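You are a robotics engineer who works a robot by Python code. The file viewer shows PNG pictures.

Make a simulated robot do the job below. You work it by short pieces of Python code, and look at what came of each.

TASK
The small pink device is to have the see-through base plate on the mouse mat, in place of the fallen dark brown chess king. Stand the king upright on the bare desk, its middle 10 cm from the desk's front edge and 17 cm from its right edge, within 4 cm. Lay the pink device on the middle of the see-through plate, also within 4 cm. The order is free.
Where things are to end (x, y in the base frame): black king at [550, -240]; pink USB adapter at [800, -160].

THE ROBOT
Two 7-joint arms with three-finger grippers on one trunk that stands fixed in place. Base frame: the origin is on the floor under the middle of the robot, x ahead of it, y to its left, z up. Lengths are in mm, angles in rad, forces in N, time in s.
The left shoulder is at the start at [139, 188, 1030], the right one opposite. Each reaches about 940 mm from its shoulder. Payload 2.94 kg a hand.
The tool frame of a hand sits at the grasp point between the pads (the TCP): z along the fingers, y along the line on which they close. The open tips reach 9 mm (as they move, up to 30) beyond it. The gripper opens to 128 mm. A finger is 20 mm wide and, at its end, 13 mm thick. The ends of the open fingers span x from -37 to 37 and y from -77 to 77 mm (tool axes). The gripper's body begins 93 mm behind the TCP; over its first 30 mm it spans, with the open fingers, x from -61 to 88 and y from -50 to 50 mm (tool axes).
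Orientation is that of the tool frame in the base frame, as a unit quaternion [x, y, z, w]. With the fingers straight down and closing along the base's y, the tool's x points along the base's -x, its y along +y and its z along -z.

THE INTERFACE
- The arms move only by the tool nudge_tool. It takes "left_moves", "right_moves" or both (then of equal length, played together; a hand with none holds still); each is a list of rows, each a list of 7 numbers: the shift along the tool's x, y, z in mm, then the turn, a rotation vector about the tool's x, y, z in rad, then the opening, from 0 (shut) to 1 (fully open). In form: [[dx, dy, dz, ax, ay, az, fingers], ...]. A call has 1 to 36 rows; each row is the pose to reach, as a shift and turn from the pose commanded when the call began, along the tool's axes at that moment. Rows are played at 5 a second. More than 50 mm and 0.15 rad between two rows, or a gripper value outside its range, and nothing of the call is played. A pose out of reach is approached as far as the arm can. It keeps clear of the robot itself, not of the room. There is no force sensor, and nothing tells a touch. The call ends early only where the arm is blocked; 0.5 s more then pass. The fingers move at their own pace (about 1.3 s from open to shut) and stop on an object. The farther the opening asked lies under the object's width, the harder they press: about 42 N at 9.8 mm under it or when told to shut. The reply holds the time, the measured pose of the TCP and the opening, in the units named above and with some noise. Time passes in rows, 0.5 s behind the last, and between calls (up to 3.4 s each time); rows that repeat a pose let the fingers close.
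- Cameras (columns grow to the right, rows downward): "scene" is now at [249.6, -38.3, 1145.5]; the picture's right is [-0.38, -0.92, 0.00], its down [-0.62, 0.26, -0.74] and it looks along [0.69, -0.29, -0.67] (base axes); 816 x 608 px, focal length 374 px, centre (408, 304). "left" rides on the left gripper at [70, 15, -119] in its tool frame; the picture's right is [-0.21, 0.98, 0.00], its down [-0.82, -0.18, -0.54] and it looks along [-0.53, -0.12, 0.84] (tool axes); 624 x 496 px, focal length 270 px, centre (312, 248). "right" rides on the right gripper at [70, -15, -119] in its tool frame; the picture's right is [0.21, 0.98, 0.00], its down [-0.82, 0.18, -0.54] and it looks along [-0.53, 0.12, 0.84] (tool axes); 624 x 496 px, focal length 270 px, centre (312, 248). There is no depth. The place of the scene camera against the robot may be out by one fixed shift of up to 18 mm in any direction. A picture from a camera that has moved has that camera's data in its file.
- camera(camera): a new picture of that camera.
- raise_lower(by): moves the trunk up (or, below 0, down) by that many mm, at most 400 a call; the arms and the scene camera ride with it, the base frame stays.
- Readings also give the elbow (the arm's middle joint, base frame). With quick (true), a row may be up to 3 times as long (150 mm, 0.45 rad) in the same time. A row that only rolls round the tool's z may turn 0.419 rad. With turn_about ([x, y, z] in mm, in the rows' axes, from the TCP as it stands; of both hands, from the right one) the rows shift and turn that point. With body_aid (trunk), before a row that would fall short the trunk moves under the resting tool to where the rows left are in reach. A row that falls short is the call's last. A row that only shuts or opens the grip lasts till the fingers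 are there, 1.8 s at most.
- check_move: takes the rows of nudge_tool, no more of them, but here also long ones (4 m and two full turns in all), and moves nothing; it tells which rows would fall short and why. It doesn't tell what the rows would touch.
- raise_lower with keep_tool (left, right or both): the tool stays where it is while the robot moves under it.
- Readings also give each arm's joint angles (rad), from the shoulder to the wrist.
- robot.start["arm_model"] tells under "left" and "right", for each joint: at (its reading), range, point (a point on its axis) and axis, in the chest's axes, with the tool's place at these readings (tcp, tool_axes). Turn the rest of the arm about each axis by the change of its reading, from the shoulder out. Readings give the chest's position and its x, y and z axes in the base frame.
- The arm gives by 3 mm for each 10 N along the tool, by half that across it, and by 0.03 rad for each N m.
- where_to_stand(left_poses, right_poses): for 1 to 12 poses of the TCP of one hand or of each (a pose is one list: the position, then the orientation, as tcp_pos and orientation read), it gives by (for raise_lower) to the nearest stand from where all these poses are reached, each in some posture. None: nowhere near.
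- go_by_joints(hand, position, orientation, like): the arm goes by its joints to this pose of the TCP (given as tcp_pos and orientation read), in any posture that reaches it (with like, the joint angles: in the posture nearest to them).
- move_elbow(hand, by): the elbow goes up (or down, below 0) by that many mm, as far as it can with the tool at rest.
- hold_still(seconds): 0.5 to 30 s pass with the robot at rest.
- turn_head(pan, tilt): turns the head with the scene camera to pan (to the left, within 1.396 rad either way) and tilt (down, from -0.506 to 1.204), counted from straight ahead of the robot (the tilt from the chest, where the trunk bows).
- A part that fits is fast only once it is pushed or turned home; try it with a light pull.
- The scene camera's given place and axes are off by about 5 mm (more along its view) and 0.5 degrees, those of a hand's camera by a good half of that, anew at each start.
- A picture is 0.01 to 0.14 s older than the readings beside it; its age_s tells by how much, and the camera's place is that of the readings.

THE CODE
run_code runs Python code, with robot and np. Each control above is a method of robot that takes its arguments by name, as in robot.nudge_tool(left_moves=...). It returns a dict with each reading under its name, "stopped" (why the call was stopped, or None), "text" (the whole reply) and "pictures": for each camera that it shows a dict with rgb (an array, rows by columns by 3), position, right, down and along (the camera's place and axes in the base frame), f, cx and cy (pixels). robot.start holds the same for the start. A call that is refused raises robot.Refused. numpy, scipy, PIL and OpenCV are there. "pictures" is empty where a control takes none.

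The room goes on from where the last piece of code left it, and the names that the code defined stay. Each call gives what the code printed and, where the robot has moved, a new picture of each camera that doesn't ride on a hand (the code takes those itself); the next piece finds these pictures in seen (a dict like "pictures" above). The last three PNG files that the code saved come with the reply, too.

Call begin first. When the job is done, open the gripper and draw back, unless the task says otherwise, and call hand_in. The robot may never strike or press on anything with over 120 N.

Request:
begin()

```text
The code runs in /workdir/runs/start0.
t: 0.0
left_tcp_pos: [577.8, 76.7, 1034.4]
left_orientation: [0.0, 1.0, -0.001, -0.001]
left_finger_gap: 128.1
left_joint angles: [2.335, 1.068, -0.97, 1.679, -1.279, 2.011, -1.901]
left_elbow: [451.3, 352.8, 1121.3]
right_tcp_pos: [492.3, -280.2, 1046.9]
right_orientation: [0.001, 1.0, 0.0, 0.0]
right_finger_gap: 128.0
right_joint angles: [2.258, 1.682, -0.923, 1.95, -1.096, 2.011, -2.199]
right_elbow: [294.1, -506.4, 1130.4]
trunk travel left (down, up): [-225.0, 322.0]
chest position: [90.4, -0.1, 1024.5]
chest axes: [[0.7846, -0.0002, -0.62], [0.0002, 1.0, 0.0], [0.62, -0.0001, 0.7846]]
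head pan, tilt: [-0.393, 0.733]
at 0 s; pictures: scene
```

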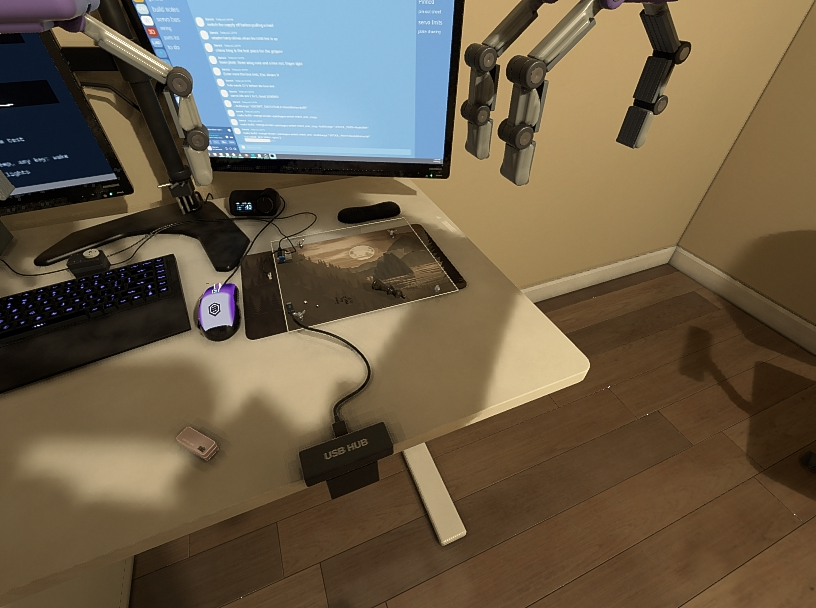

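```python
from PIL import Image
import cv2, json
print(robot.start.keys())
print(robot.start['arm_model'])
pics={}
for c in ['scene','left','right']:
    r=robot.camera(camera=c)
    p=r['pictures'][c]; pics[c]=p
    print(c,{k:v for k,v in p.items() if k!='rgb'})
Image.fromarray(pics['left']['rgb']).resize((1248,992),Image.LANCZOS).save('l.png')
Image.fromarray(pics['right']['rgb']).resize((1248,992),Image.LANCZOS).save('r.png')
Image.fromarray(pics['scene']['rgb'][190:350,230:490]).resize((1300,800),Image.LANCZOS).save('s.png')
```

```text
dict_keys(['stopped', 'text', 't', 'left_tcp_pos', 'left_orientation', 'left_finger_gap', 'left_joint angles', 'left_elbow', 'right_tcp_pos', 'right_orientation', 'right_finger_gap', 'right_joint angles', 'right_elbow', 'trunk travel left (down, up)', 'chest position', 'chest axes', 'head pan, tilt', 'pictures', 'arm_model'])
{'left': {'at': [2.33543, 1.06797, -0.97075, 1.6797, -1.27933, 2.00992, -1.90066], 'range': [[-1.15192, 2.96706], [-0.40143, 2.56563], [-2.56563, 2.56563], [0.03491, 2.51327], [-2.86234, 2.86234], [-2.00713, 2.00713], [-3.00197, 3.00197]], 'point': [[20.0, 125.6, 0.0], [35.6, 187.8, 34.9], [92.2, 244.2, 109.2], [225.2, 350.6, 301.3], [237.8, 271.9, 379.9], [230.1, 76.2, 497.7], [264.2, 76.2, 454.5]], 'axis': [[0.0, -0.9553, -0.2955], [-0.6923, -0.2133, 0.6894], [-0.5191, -0.5164, -0.6811], [0.8544, -0.2924, -0.4295], [0.0339, 0.8563, -0.5154], [0.7422, 0.3239, 0.5868], [-0.6203, 0.0002, 0.7844]], 'slides': [False, False, False, False, False, False, False], 'tcp': [377.7, 76.2, 311.0], 'tool_axes': [[-0.7844, 0.0001, -0.6203], [0.0002, 1.0, -0.0001], [0.6203, -0.0002, -0.7844]]}, 'right': {'at': [2.25776, 1.68267, -0.92345, 1.94918, -1.09572, 2.00992, -2.19964], 'range': [[-1.15192, 2.96706], [-0.40143, 2.56563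], [-2.56563, 2.56563], [0.03491, 2.51327], [-2.86234, 2.86234], [-2.00713, 2.00713], [-3.00197, 3.00197]], 'point': [[20.0, -125.6, 0.0], [36.7, -188.2, 33.7], [52.5, -286.8, 77.7], [96.3, -503.7, 208.0], [119.7, -446.4, 301.3], [154.9, -279.5, 453.3], [189.0, -279.4, 410.2]], 'axis': [[0.0, -0.9553, 0.2955], [0.6342, -0.2285, -0.7386], [0.1447, -0.9034, 0.4037], [-0.9639, -0.0366, 0.2637], [0.1542, 0.7307, 0.665], [-0.6338, 0.5895, -0.5008], [0.6205, 0.001, -0.7842]], 'slides': [False, False, False, False, False, False, False], 'tcp': [302.6, -279.2, 266.6], 'tool_axes': [[-0.7842, 0.0016, -0.6205], [0.0007, 1.0, 0.0018], [0.6205, 0.001, -0.7842]]}}
scene {'position': array([ 249.6,  -38.3, 1145.5]), 'right': array([-0.3835, -0.9235,  0.    ]), 'down': array([-0.6176,  0.2564, -0.7435]), 'along': array([ 0.6867, -0.2851, -0.6687]), 'f': 374.0, 'cx': 408.0, 'cy': 304.0, 'age_s': 0.051}
left {'position': array([ 509.7,   91.4, 1153.9]), 'right': array([2.151e-01, 9.766e-01, 1.000e-04]), 'down': array([ 0.8202, -0.1806,  0.5427]), 'along': array([ 0.53  , -0.1167, -0.8399]), 'f': 270.2, 'cx': 312.0, 'cy': 248.0, 'age_s': 0.038}
right {'position': array([ 423.7, -293.8, 1165.7]), 'right': array([-2.127e-01,  9.771e-01,  3.000e-04]), 'down': array([0.822 , 0.1788, 0.5406]), 'along': array([ 0.5283,  0.1153, -0.8412]), 'f': 270.2, 'cx': 312.0, 'cy': 248.0, 'age_s': 0.024}
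at 0 s; pictures: l.png, r.png, s.png
```

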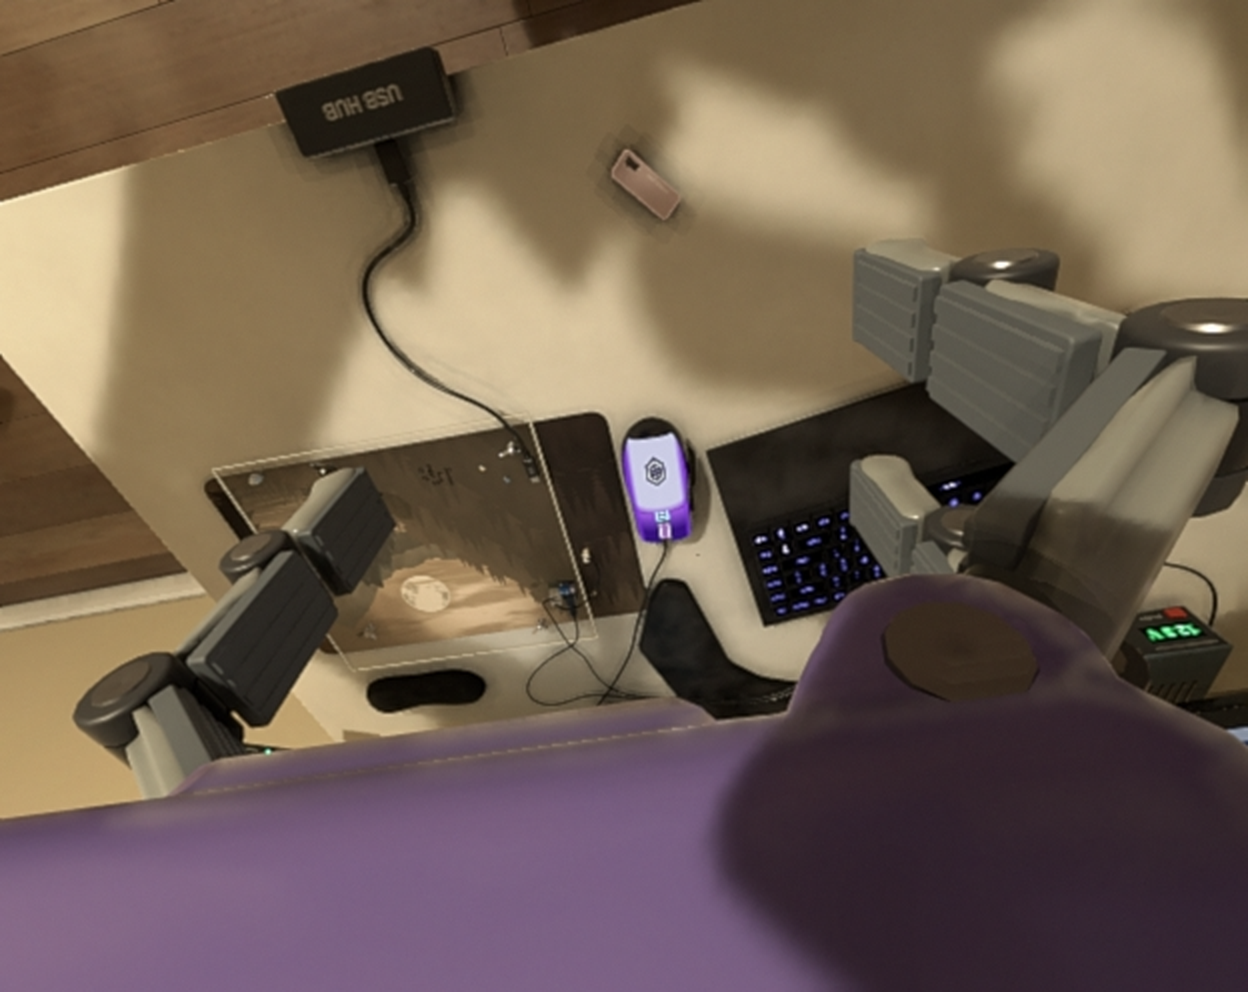

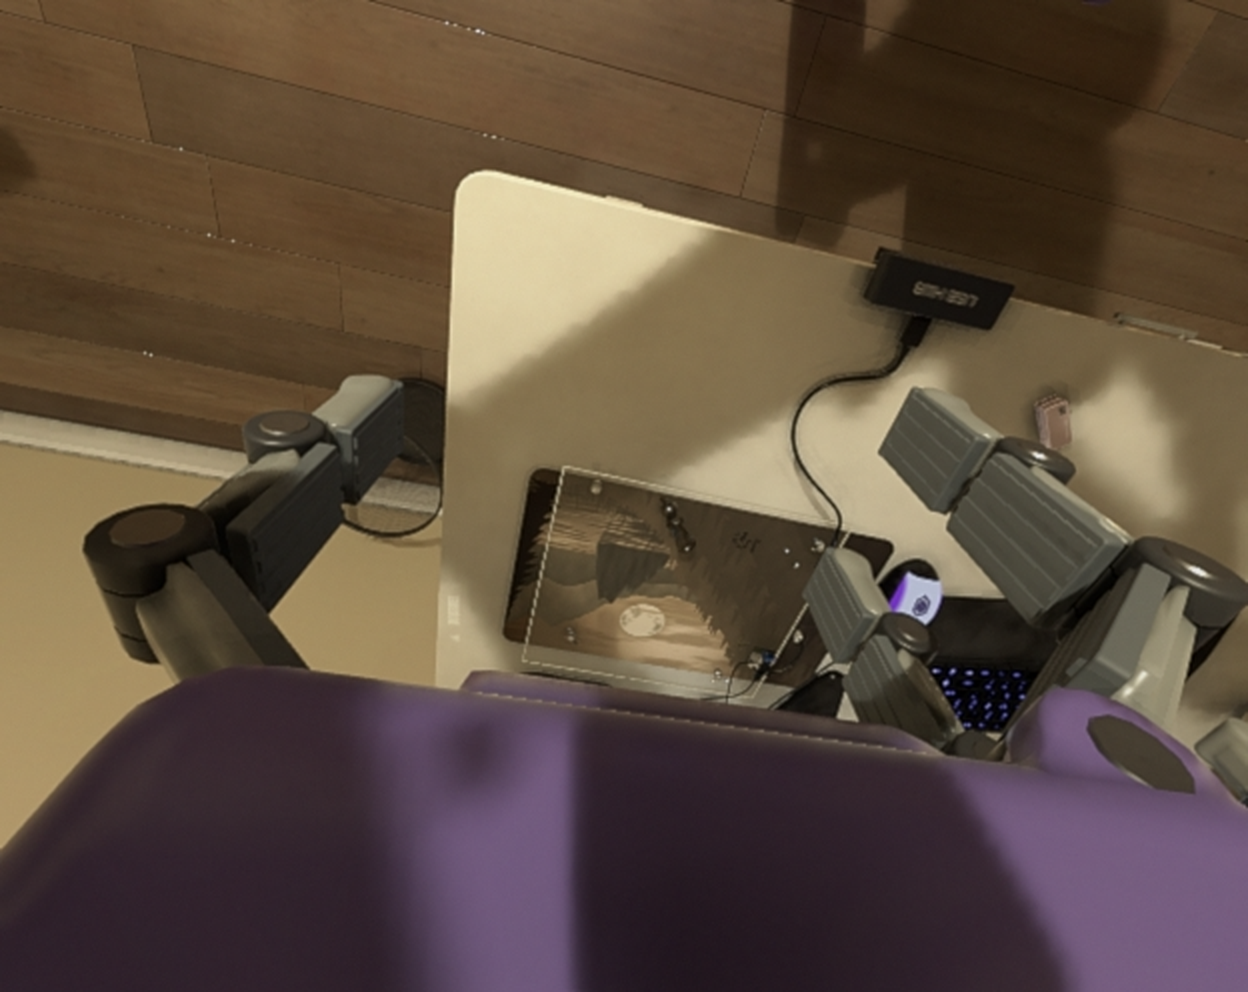

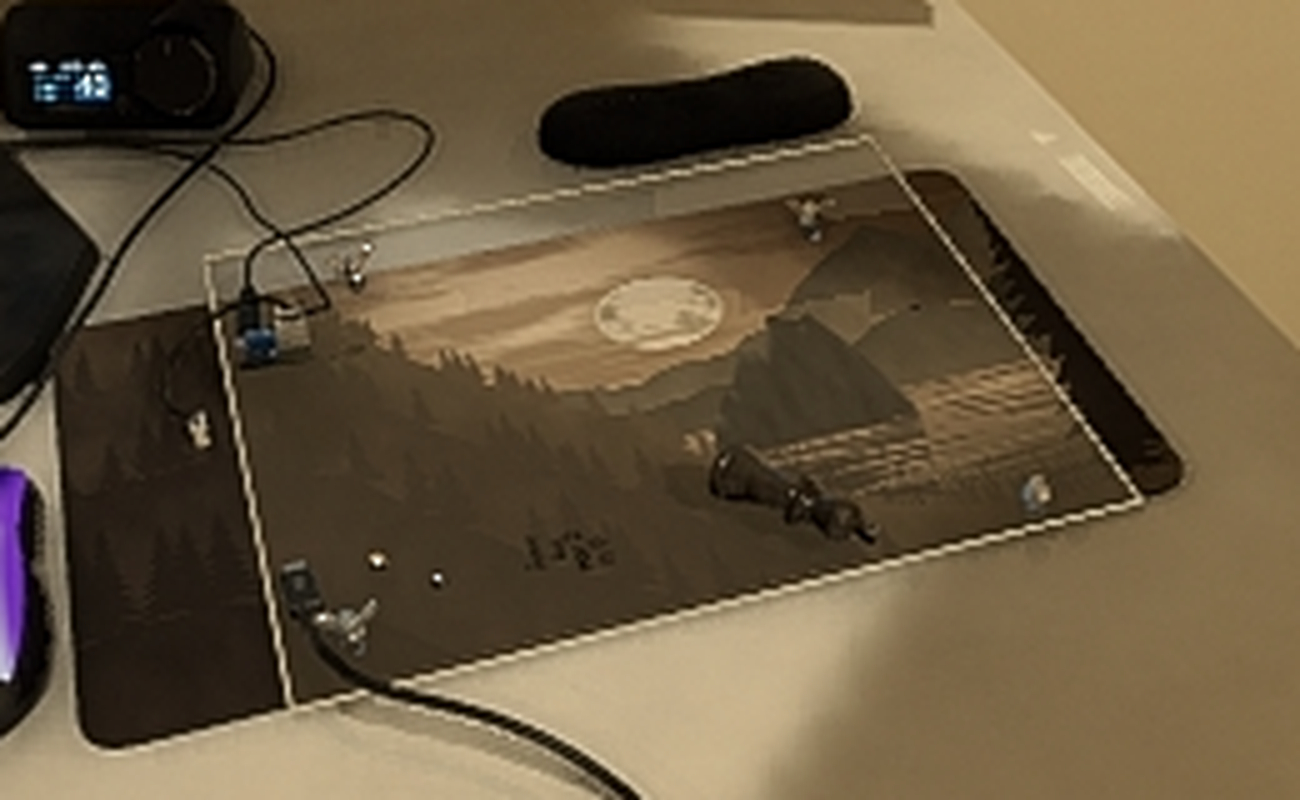

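```python
from scipy.spatial.transform import Rotation as R
def ray(p,u,v):
    d=p['along']+p['right']*(u-p['cx'])/p['f']+p['down']*(v-p['cy'])/p['f']
    return np.array(p['position'],float),d/np.linalg.norm(d)
def onz(p,u,v,z):
    o,d=ray(p,u,v); return o+d*(z-o[2])/d[2]
def tri(*obs):
    A=np.zeros((3,3));b=np.zeros(3);rs=[]
    for p,u,v in obs:
        o,d=ray(p,u,v);M=np.eye(3)-np.outer(d,d);A+=M;b+=M@o;rs.append((o,M))
    x=np.linalg.solve(A,b)
    return x.round(1),[round(float(np.linalg.norm(M@(x-o))),1) for o,M in rs]
def proj(p,X):
    d=np.array(X,float)-p['position'];z=d@p['along']
    return np.array([p['cx']+p['f']*(d@p['right'])/z,p['cy']+p['f']*(d@p['down'])/z])
def crop(p,u0,v0,u1,v1,s,name,gamma=1.0):
    a=p['rgb'][v0:v1,u0:u1].astype(float)/255
    a=(a**gamma*255).astype(np.uint8)
    Image.fromarray(a).resize(((u1-u0)*s,(v1-v0)*s),Image.BICUBIC).save(name)
S,L,Rr=pics['scene'],pics['left'],pics['right']
def s(u,v): return (S,230+u/5,190+v/5)
def l(u,v): return (L,u/2,v/2)
def r_(u,v): return (Rr,u/2,v/2)
print('plate NR',tri(s(1143,500),l(213,469),r_(564,466)))
print('plate FR',tri(s(870,137),l(355,670),r_(524,660)))
print('plate FL',tri(s(207,260),l(596,637),r_(755,697)))
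print('plate NL',tri(s(291,706),l(531,413)))
print('moon',tri(s(658,312),l(427,593),r_(642,620)))
print('king base',tri(s(728,472),r_(688,545)))
print('king top',tri(s(872,534),r_(661,497)))
print('pink',tri((S,198,441),l(646,184),r_(1055,422)))
print('mat NL',tri(s(90,742),l(602,415),r_(890,543)))
crop(Rr,300,220,400,300,10,'r.png',0.6)
crop(L,280,60,360,130,12,'l.png')
crop(S,160,410,240,480,12,'s.png')
```

```text
plate NR (array([ 658.6, -296.9,  754.3]), [5.1, 2.6, 4.0])
plate FR (array([ 918.4, -303.3,  753.3]), [5.7, 3.5, 3.2])
plate FL (array([921.8, -29.5, 756.5]), [5.2, 3.4, 2.8])
plate NL (array([671.7, -22.1, 746.5]), [0.0, 0.0])
moon (array([ 837.5, -184.9,  744.5]), [4.2, 2.2, 2.7])
king base (array([ 713.7, -170.4,  761.8]), [4.2, 4.2])
king top (array([ 673.6, -205.9,  753.6]), [2.7, 2.7])
pink (array([533.7, 100.2, 750.7]), [1.1, 1.5, 1.6])
mat NL (array([688.7,  34.3, 739.3]), [1.5, 1.2, 0.8])
at 0 s; pictures: r.png, l.png, s.png
```

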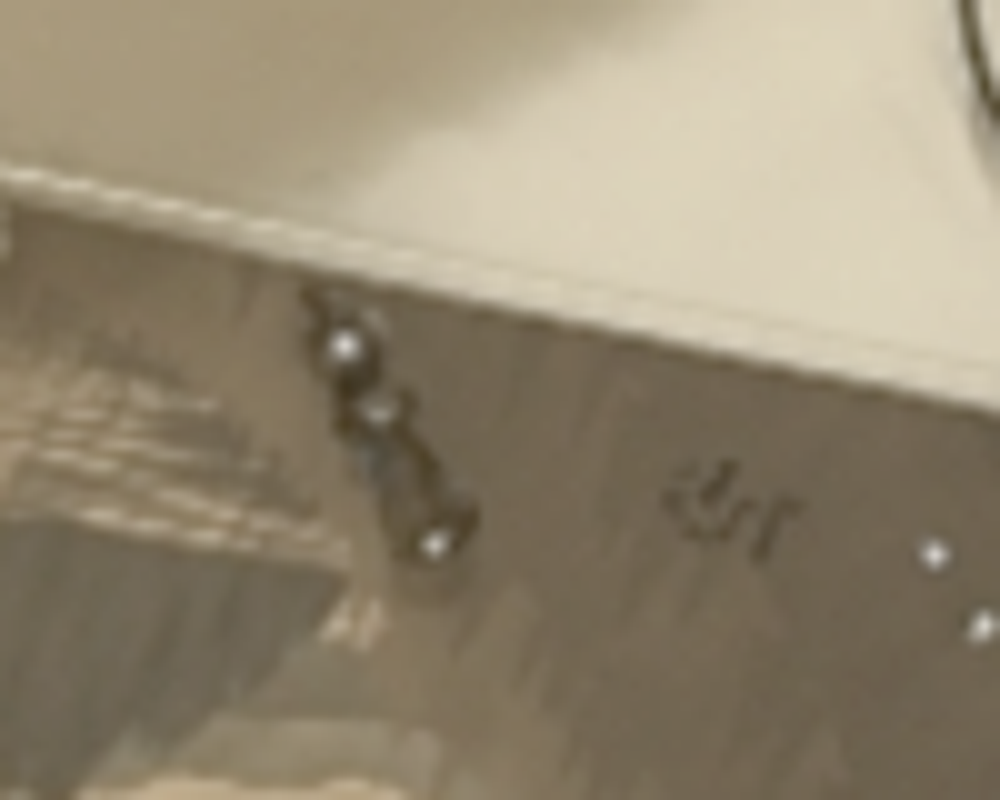

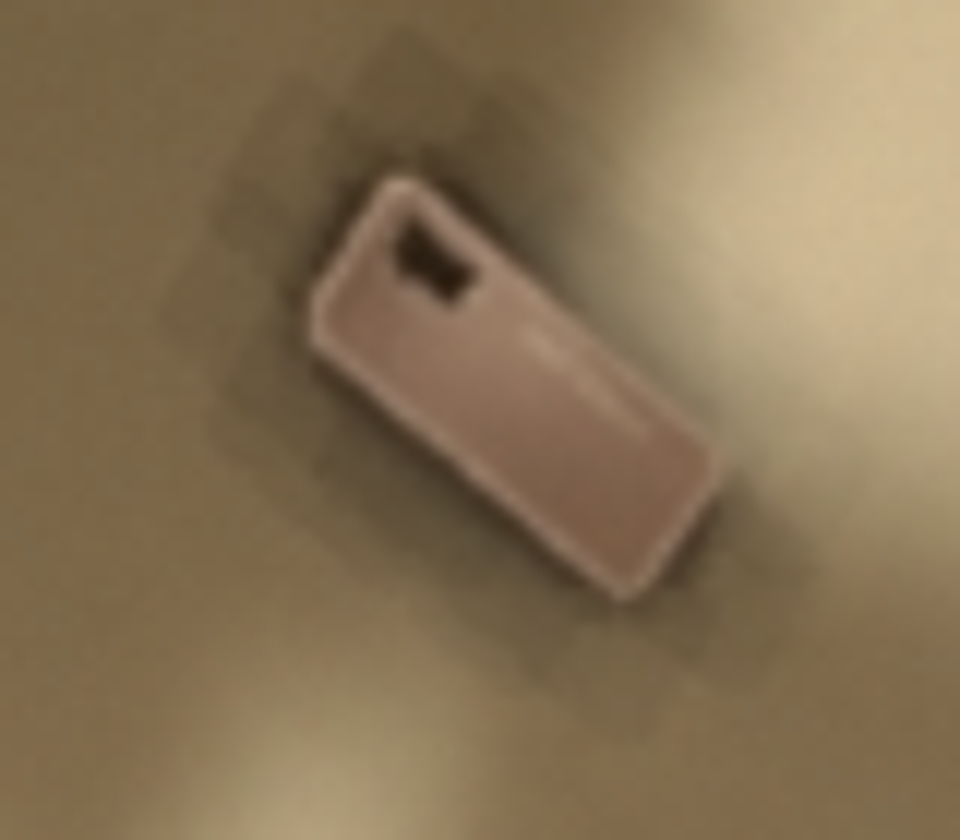

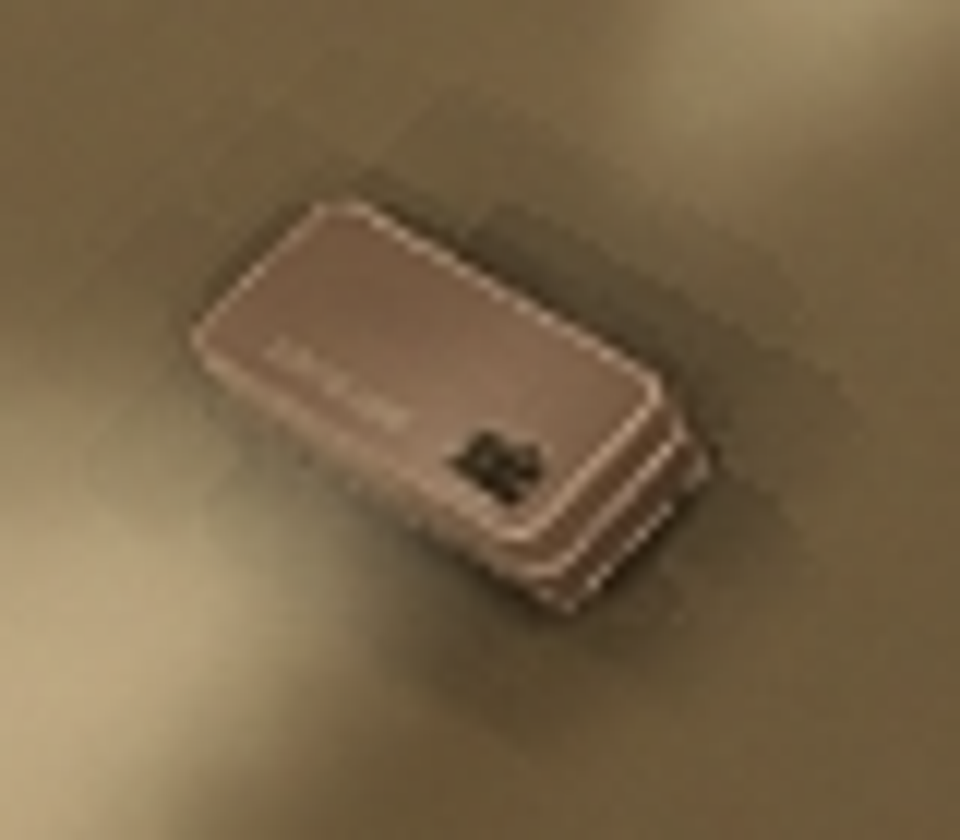

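```python
state={}
def upd(r):
    for k,v in r.items():
        if k not in('pictures','text'): state[k]=v
    return r
upd(robot.start)
def cam(c):
    r=upd(robot.camera(camera=c)); return r['pictures'][c]
r=upd(robot.nudge_tool(right_moves=[[0,0,0,0,0,0,0.15]]*3))
print(r['text']); print(r['pictures'].keys())
a=cam('right');sa=cam('scene')
r=upd(robot.nudge_tool(right_moves=[[0,0,0,0,0,0,0.0]]*3))
print(r['right_finger_gap'])
b=cam('right');sb=cam('scene')
Image.fromarray(np.hstack([a['rgb'],b['rgb']])).resize((1872,744),Image.LANCZOS).save('r.png')
Image.fromarray(np.hstack([sa['rgb'][0:230,440:720],sb['rgb'][0:230,440:720]])).resize((1680,690),Image.LANCZOS).save('s.png')
```

```text
t: 1.6
left_tcp_pos: [577.8, 76.7, 1034.4]
left_orientation: [0.0, 1.0, -0.001, -0.001]
left_finger_gap: 128.1
left_joint angles: [2.335, 1.068, -0.97, 1.679, -1.279, 2.011, -1.901]
left_elbow: [451.3, 352.8, 1121.3]
right_tcp_pos: [492.5, -280.1, 1046.9]
right_orientation: [0.001, 1.0, 0.0, 0.001]
right_finger_gap: 18.6
right_joint angles: [2.258, 1.682, -0.923, 1.95, -1.096, 2.009, -2.199]
right_elbow: [294.1, -506.4, 1130.4]
right joints allow a turn about the tool's z of: [5.236, -0.698]
trunk travel left (down, up): [-225.0, 322.0]
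chest position: [90.4, -0.1, 1024.5]
chest axes: [[0.7846, 0.0, -0.62], [0.0, 1.0, 0.0], [0.62, 0.0, 0.7846]]
head pan, tilt: [-0.393, 0.733]
dict_keys([])
0.1
at 8 s; pictures: scene, r.png, s.png
```

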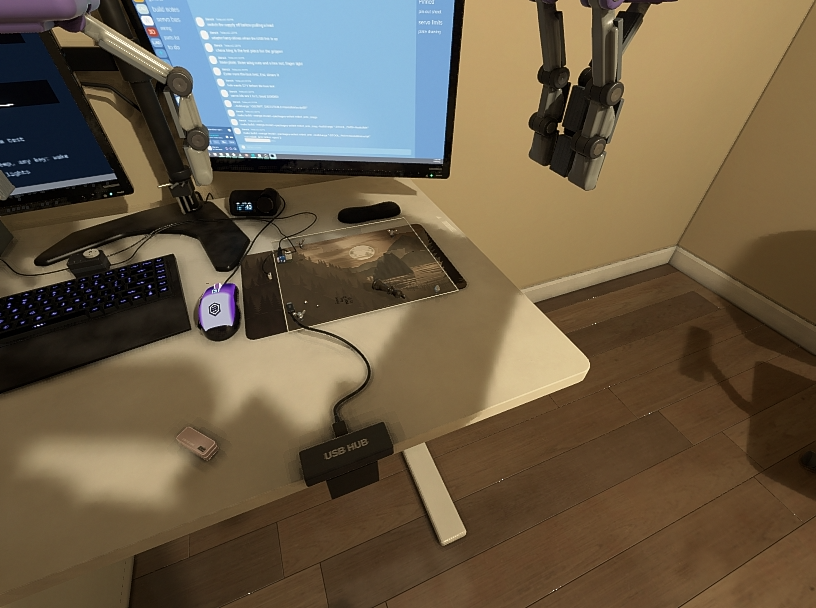

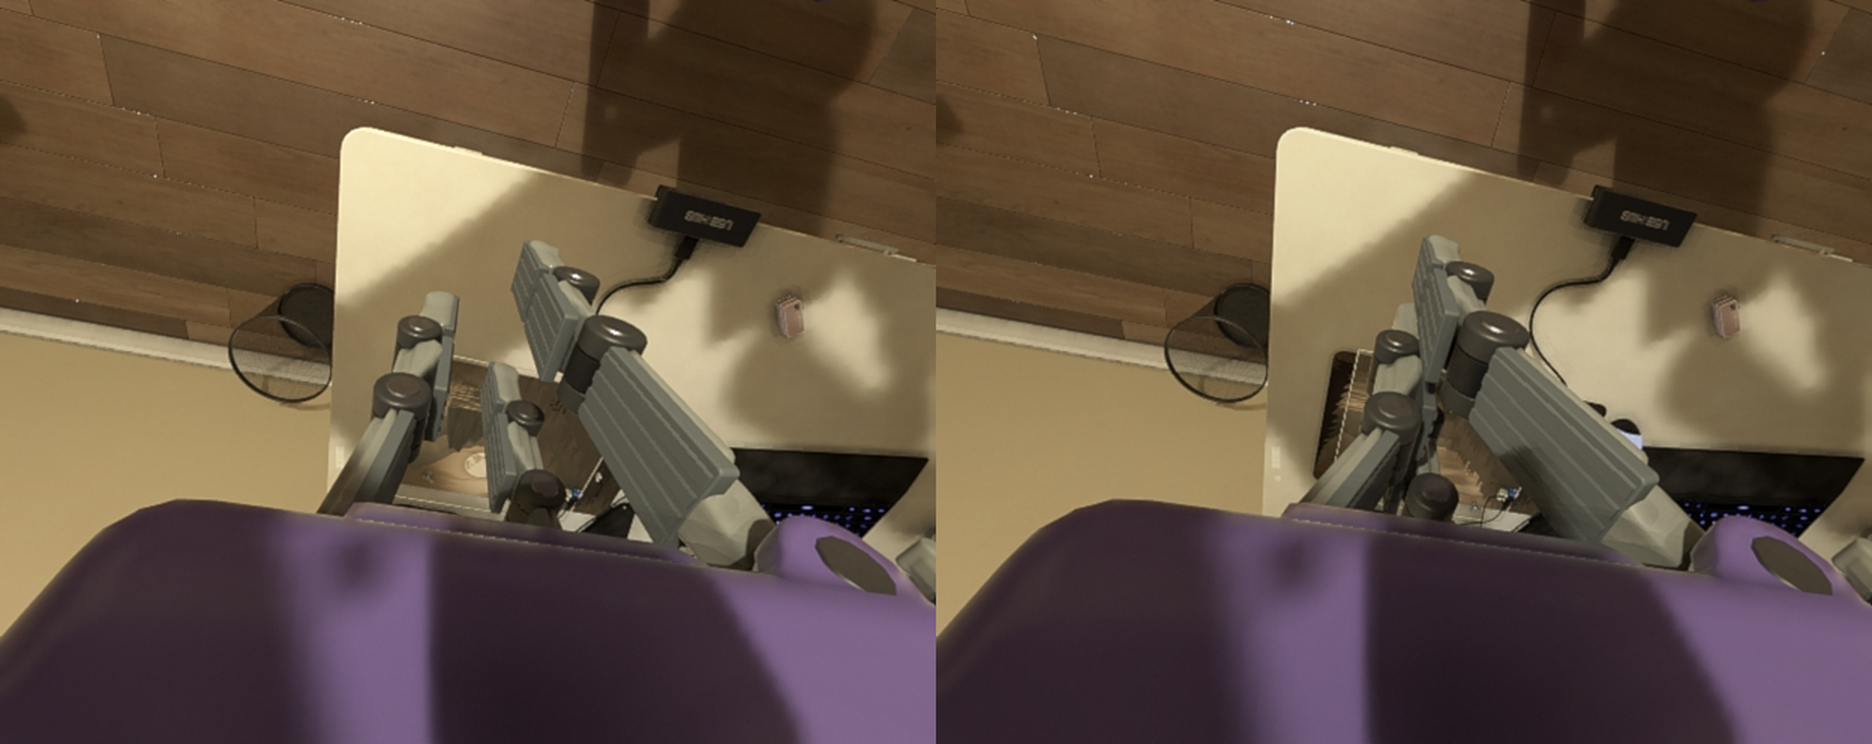

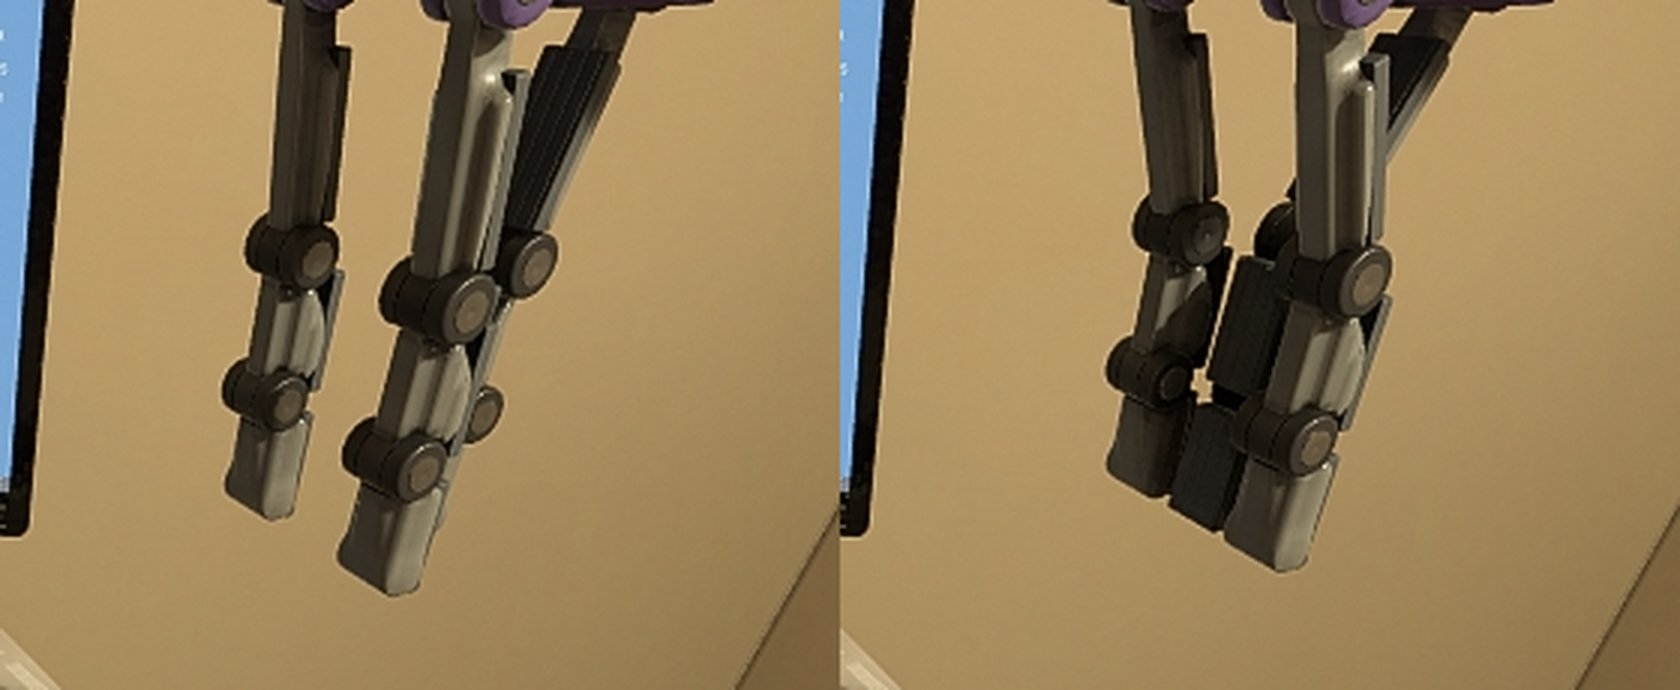

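```python
print('LED',tri((S,432,175),l(268,752)))
print('desk corner', tri((S,589,366),r_(466,178)))
for u,v in [(560,186),(700,223),(840,260),(1240,353)]: print('front',onz(Rr,u/2,v/2,738).round())
for u,v in [(453,260),(445,450),(437,660)]: print('right',onz(Rr,u/2,v/2,738).round())
def pose(h):
    return np.array(state[h+'_tcp_pos'],float),R.from_quat(state[h+'_orientation'])
def rows_to(h,wps,grip,step=25,astep=0.1):
    p0,R0=pose(h); rows=[];pp,Rp=p0,R0
    for P,Q in wps:
        P=np.array(P,float)
        if Q is None: Q=Rp
        dv=(Rp.inv()*Q).as_rotvec()
        n=int(max(1,np.ceil(np.linalg.norm(P-pp)/step),np.ceil(np.linalg.norm(dv)/astep)))
        for i in range(1,n+1):
            t=i/n;p=pp+(P-pp)*t;q=Rp*R.from_rotvec(dv*t)
            rows.append([float(x) for x in list(R0.inv().apply(p-p0))+list((R0.inv()*q).as_rotvec())+[grip]])
        pp,Rp=P,Q
    return rows
def show(h):
    p,Q=pose(h);M=Q.as_matrix()
    print(h,p,'x',M[:,0].round(3),'z',M[:,2].round(3),'gap',state[h+'_finger_gap'],'q',state[h+'_joint angles'],'elbow',state[h+'_elbow'],'stopped',state['stopped'])
def move(h,wps,grip,step=25,astep=0.1,**kw):
    rows=rows_to(h,wps,grip,step,astep)
    r=upd(robot.nudge_tool(**{h+'_moves':rows},**kw)); show(h); return r
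def check(h,wps,grip,step=25,astep=0.1):
    r=robot.check_move(**{h+'_moves':rows_to(h,wps,grip,step,astep)}); print(r['text']); return r
def grip(h,g,n=2):
    r=upd(robot.nudge_tool(**{h+'_moves':[[0,0,0,0,0,0,g]]*n})); show(h); return r
def frame(x,z):
    z=np.array(z,float);z/=np.linalg.norm(z);x=np.array(x,float);x-=z*(x@z);x/=np.linalg.norm(x)
    return R.from_matrix(np.column_stack([x,np.cross(z,x),z]))
def down(yaw): 
    a=np.radians(yaw); return frame([-np.cos(a),-np.sin(a),0],[0,0,-1])
check('right',[([660,-215,950],down(30)),([680,-200,840],down(41))],0.6)
```

```text
LED (array([ 948.2, -385.1,  820.5]), [4.2, 4.2])
desk corner (array([ 461.5, -399.2,  729.1]), [2.8, 2.8])
front [ 454. -332.  738.]
front [ 456. -231.  738.]
front [ 457. -124.  738.]
front [453. 220. 738.]
right [ 518. -402.  738.]
right [ 679. -402.  738.]
right [ 961. -400.  738.]
right hand would fall short: row 14 (row 14: joint 7 at its end (1 is at the shoulder); short by 22.0 mm and 0.035 rad; another posture of the arm reaches the last pose; with body_aid the robot looks for a place from which the rows are in reach)
at 10 s; pictures: scene
```

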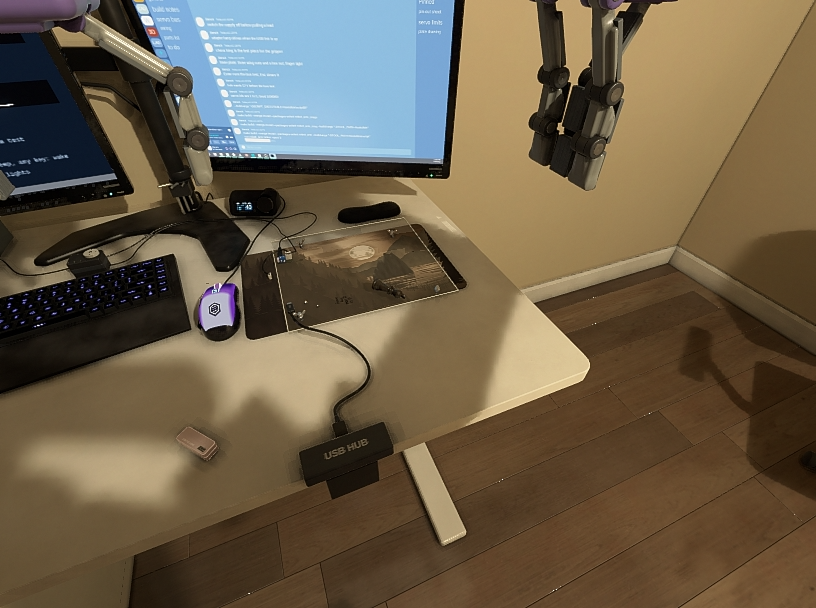

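```python
check('right',[([640,-215,950],down(10)),([680,-200,850],down(15))],0.8)
move('right',[([640,-215,950],down(10)),([680,-200,850],down(15))],0.8)
k1=cam('right')
Image.fromarray(k1['rgb']).resize((1248,992),Image.LANCZOS).save('r.png')
print(proj(k1,[694,-188,757]))
```

```text
every row is in reach
right [ 680.5 -198.6  847.8] x [-0.966 -0.258  0.006] z [-0.006 -0.001 -1.   ] gap 102.2 q [2.037, 1.223, -1.129, 1.541, -1.517, 1.696, -2.606] elbow [426.0, -417.9, 1044.9] stopped None
[315.26852953 200.95871368]
at 15 s; pictures: scene, r.png
```

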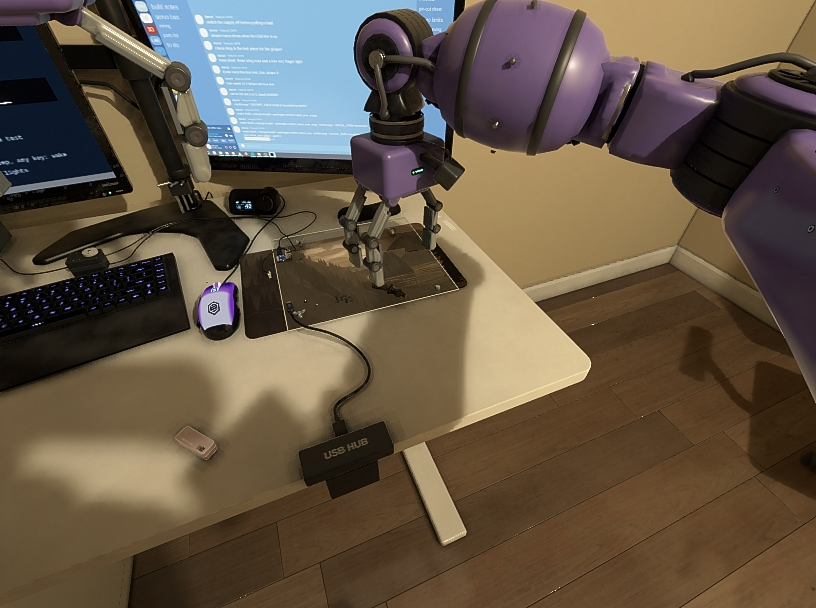

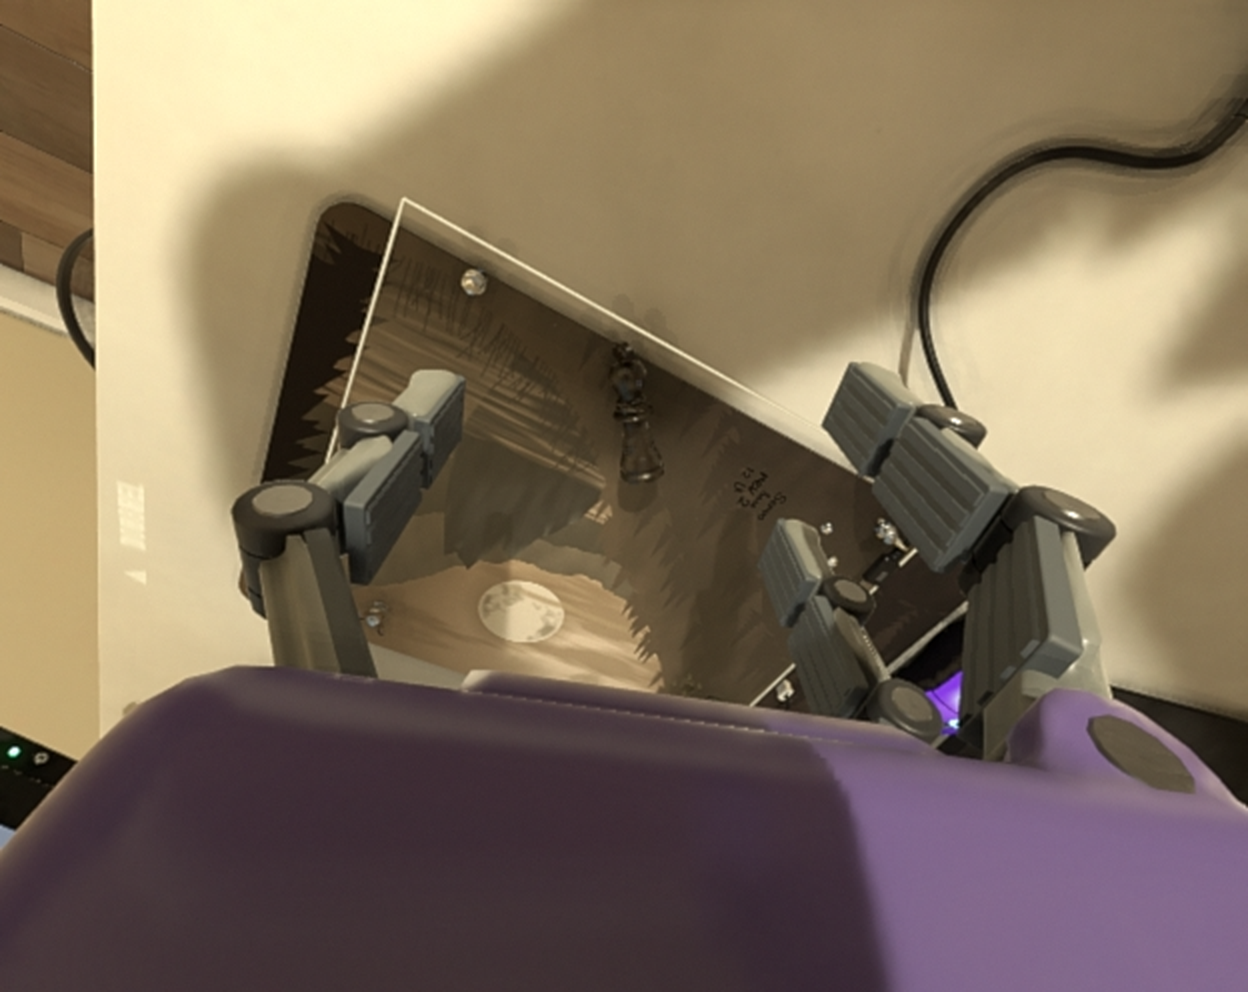

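```python
move('right',[([690,-140,830],down(15))],0.8)
k2=cam('right')
move('right',[([705,-235,820],down(15))],0.8)
k3=cam('right')
for k,n in [(k1,'a.png'),(k2,'b.png'),(k3,'c.png')]:
    c=proj(k,[694,-188,757]).astype(int); print(c-[70,60])
    crop(k,c[0]-70,c[1]-60,c[0]+70,c[1]+60,8,n,0.6)
```

```text
right [ 690.9 -140.5  831.5] x [-0.966 -0.258 -0.001] z [ 0.003 -0.004 -1.   ] gap 102.2 q [2.051, 1.091, -1.147, 1.504, -1.562, 1.681, -2.52] elbow [454.1, -375.6, 1031.2] stopped None
right [ 703.3 -234.7  819.3] x [-0.966 -0.258 -0.003] z [ 0.001  0.008 -1.   ] gap 102.2 q [1.976, 1.23, -1.121, 1.447, -1.557, 1.646, -2.728] elbow [420.8, -421.5, 1027.8] stopped None
[245 140]
[178 101]
[303 149]
at 18 s; pictures: scene, a.png, b.png, c.png
```

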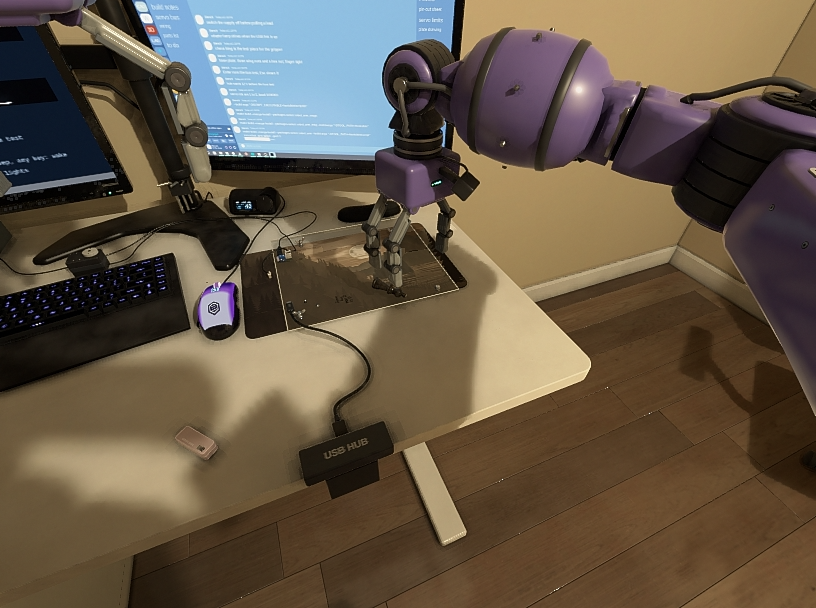

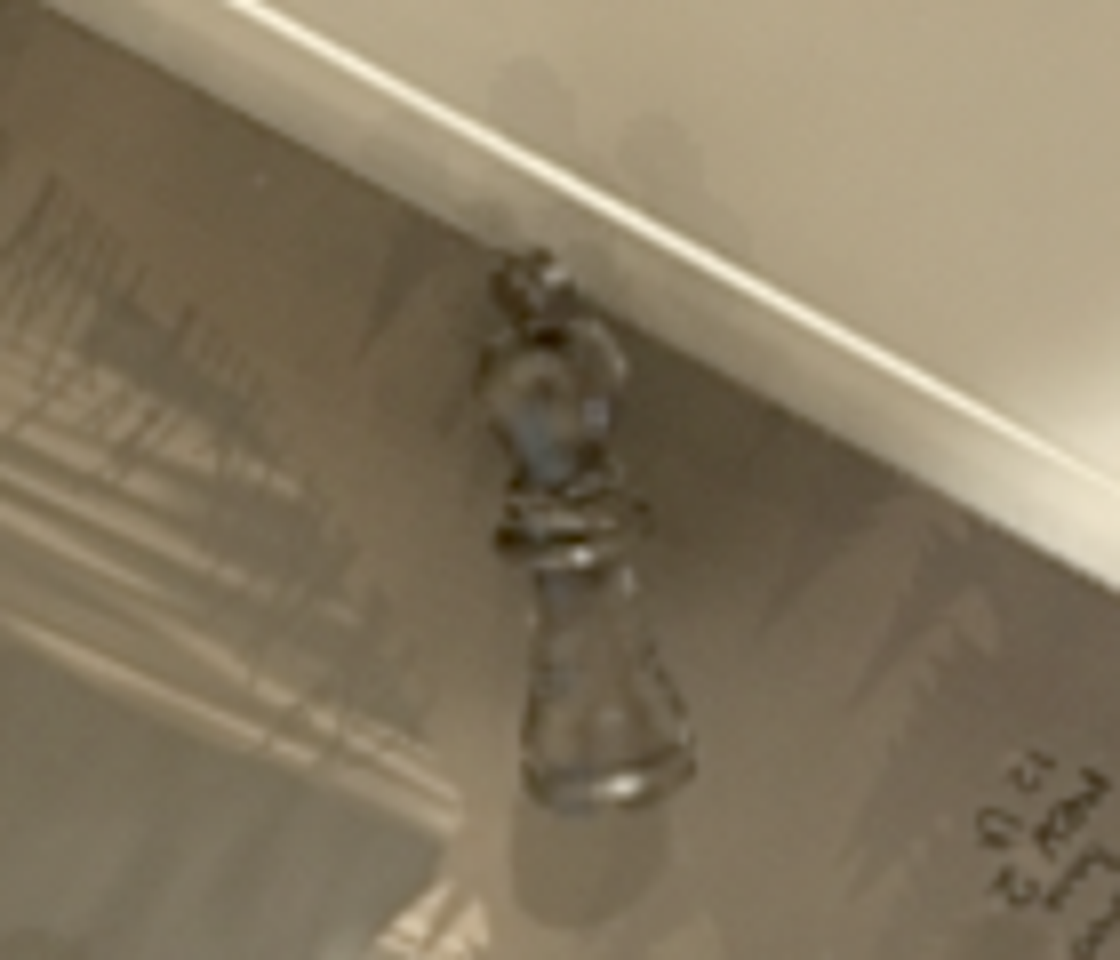

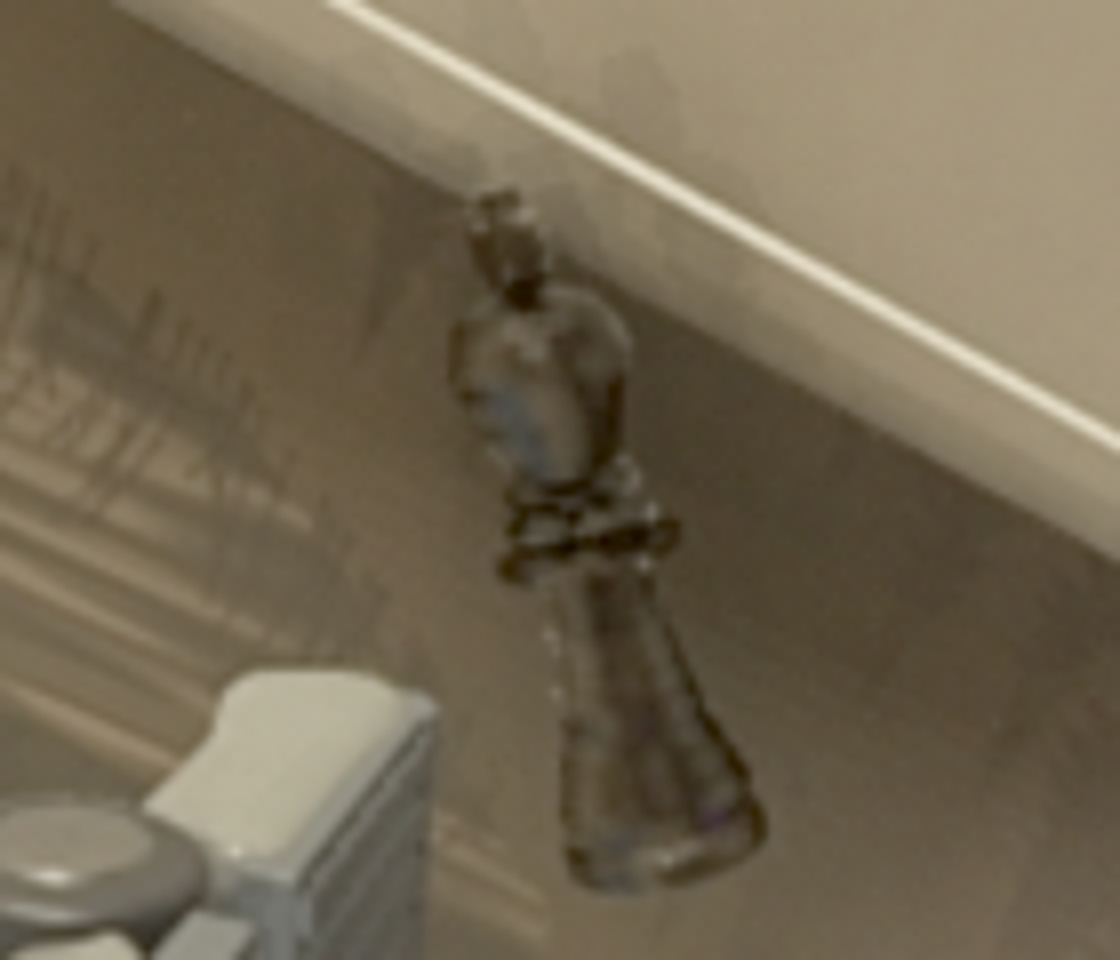

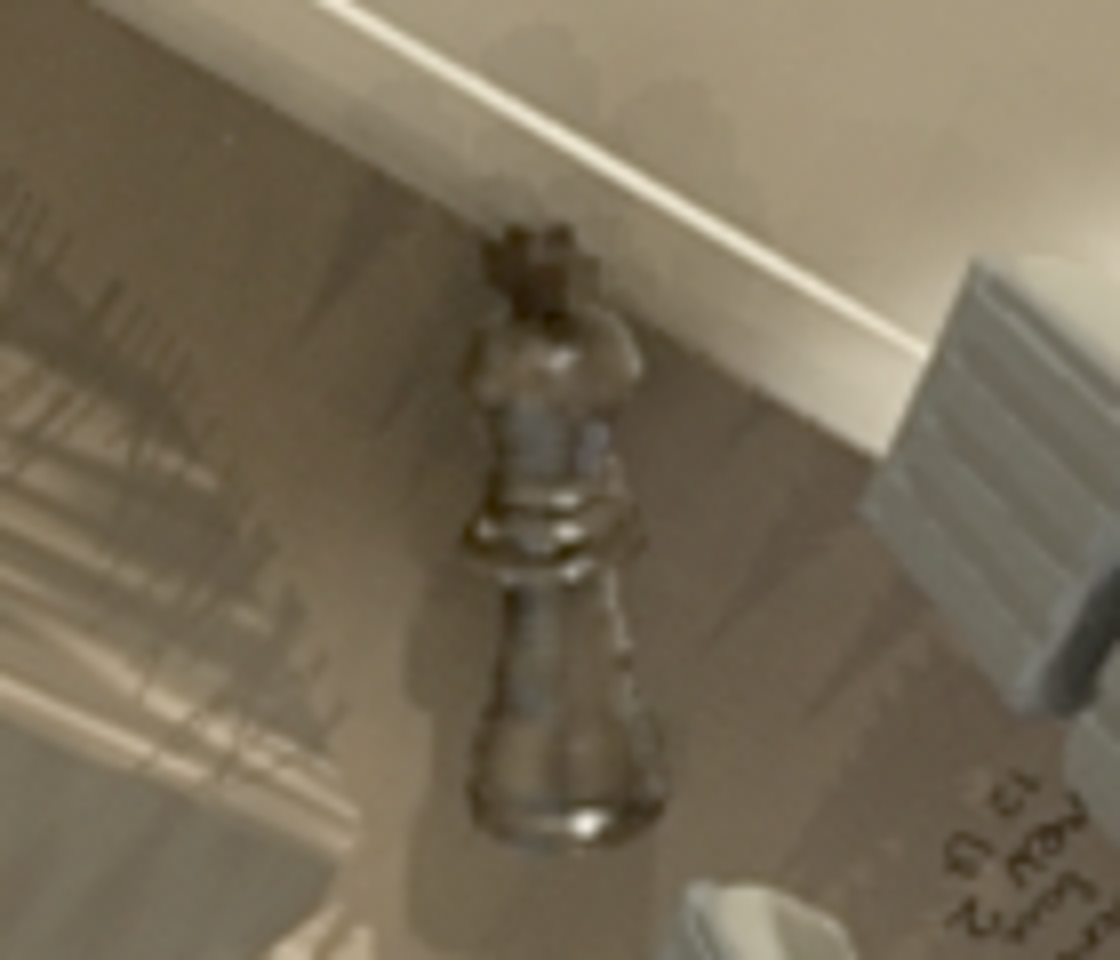

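```python
def A(u,v): return (k1,245+u/8-0.5,140+v/8-0.5)
def B(u,v): return (k2,178+u/8-0.5,101+v/8-0.5)
def C(u,v): return (k3,303+u/8-0.5,149+v/8-0.5)
top=tri(A(532,255),B(492,197),C(540,228));print('top',top)
cr=tri(A(551,375),B(540,355),C(552,365));print('crown',cr)
co=tri(A(572,527),B(590,550),C(555,535));print('collar',co)
ba=tri(A(609,765),B(667,840),C(570,803));print('base',ba)
print('letter',tri(A(1030,778),C(1012,793)))
print('speck',tri(A(262,181),C(228,138)))
print('mat pt',tri(A(460,830),B(545,930),C(357,845)))
for n,X,w in [('crown',cr,(148,182,178)),('collar',co,(152,185,185)),('base',ba,(172,205,197))]:
    print(n,[round(ww/8*((X[0]-k['position'])@k['along'])/k['f'],1) for ww,k in zip(w,(k1,k2,k3))],'from top',np.linalg.norm(X[0]-top[0]))
d=top[0]-ba[0];print(np.degrees(np.arctan2(-d[1],-d[0])))
for k,n in [(k1,'a.png'),(k2,'b.png'),(k3,'c.png')]:
    Image.fromarray(k['rgb']).resize((1248,992),Image.LANCZOS).save(n)
```

```text
top (array([ 675.4, -202.3,  752.4]), [0.7, 0.4, 0.3])
crown (array([ 685.5, -194.5,  752.7]), [0.6, 0.4, 0.2])
collar (array([ 699.5, -184.6,  752.8]), [0.6, 0.4, 0.2])
base (array([ 722.2, -167.9,  755.9]), [0.6, 0.1, 0.8])
letter (array([ 706.4, -117.9,  742. ]), [0.2, 0.2])
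speck (array([ 683.5, -228.8,  742.1]), [0.1, 0.1])
mat pt (array([ 747.3, -175.3,  737.3]), [0.4, 0.2, 0.2])
crown [np.float64(15.3), np.float64(15.9), np.float64(16.2)] from top 12.764795337176412
collar [np.float64(16.4), np.float64(16.9), np.float64(17.6)] from top 29.904180309782806
base [np.float64(19.5), np.float64(19.9), np.float64(19.9)] from top 58.1880571938951
36.31747611873173
at 18 s; pictures: a.png, b.png, c.png
```

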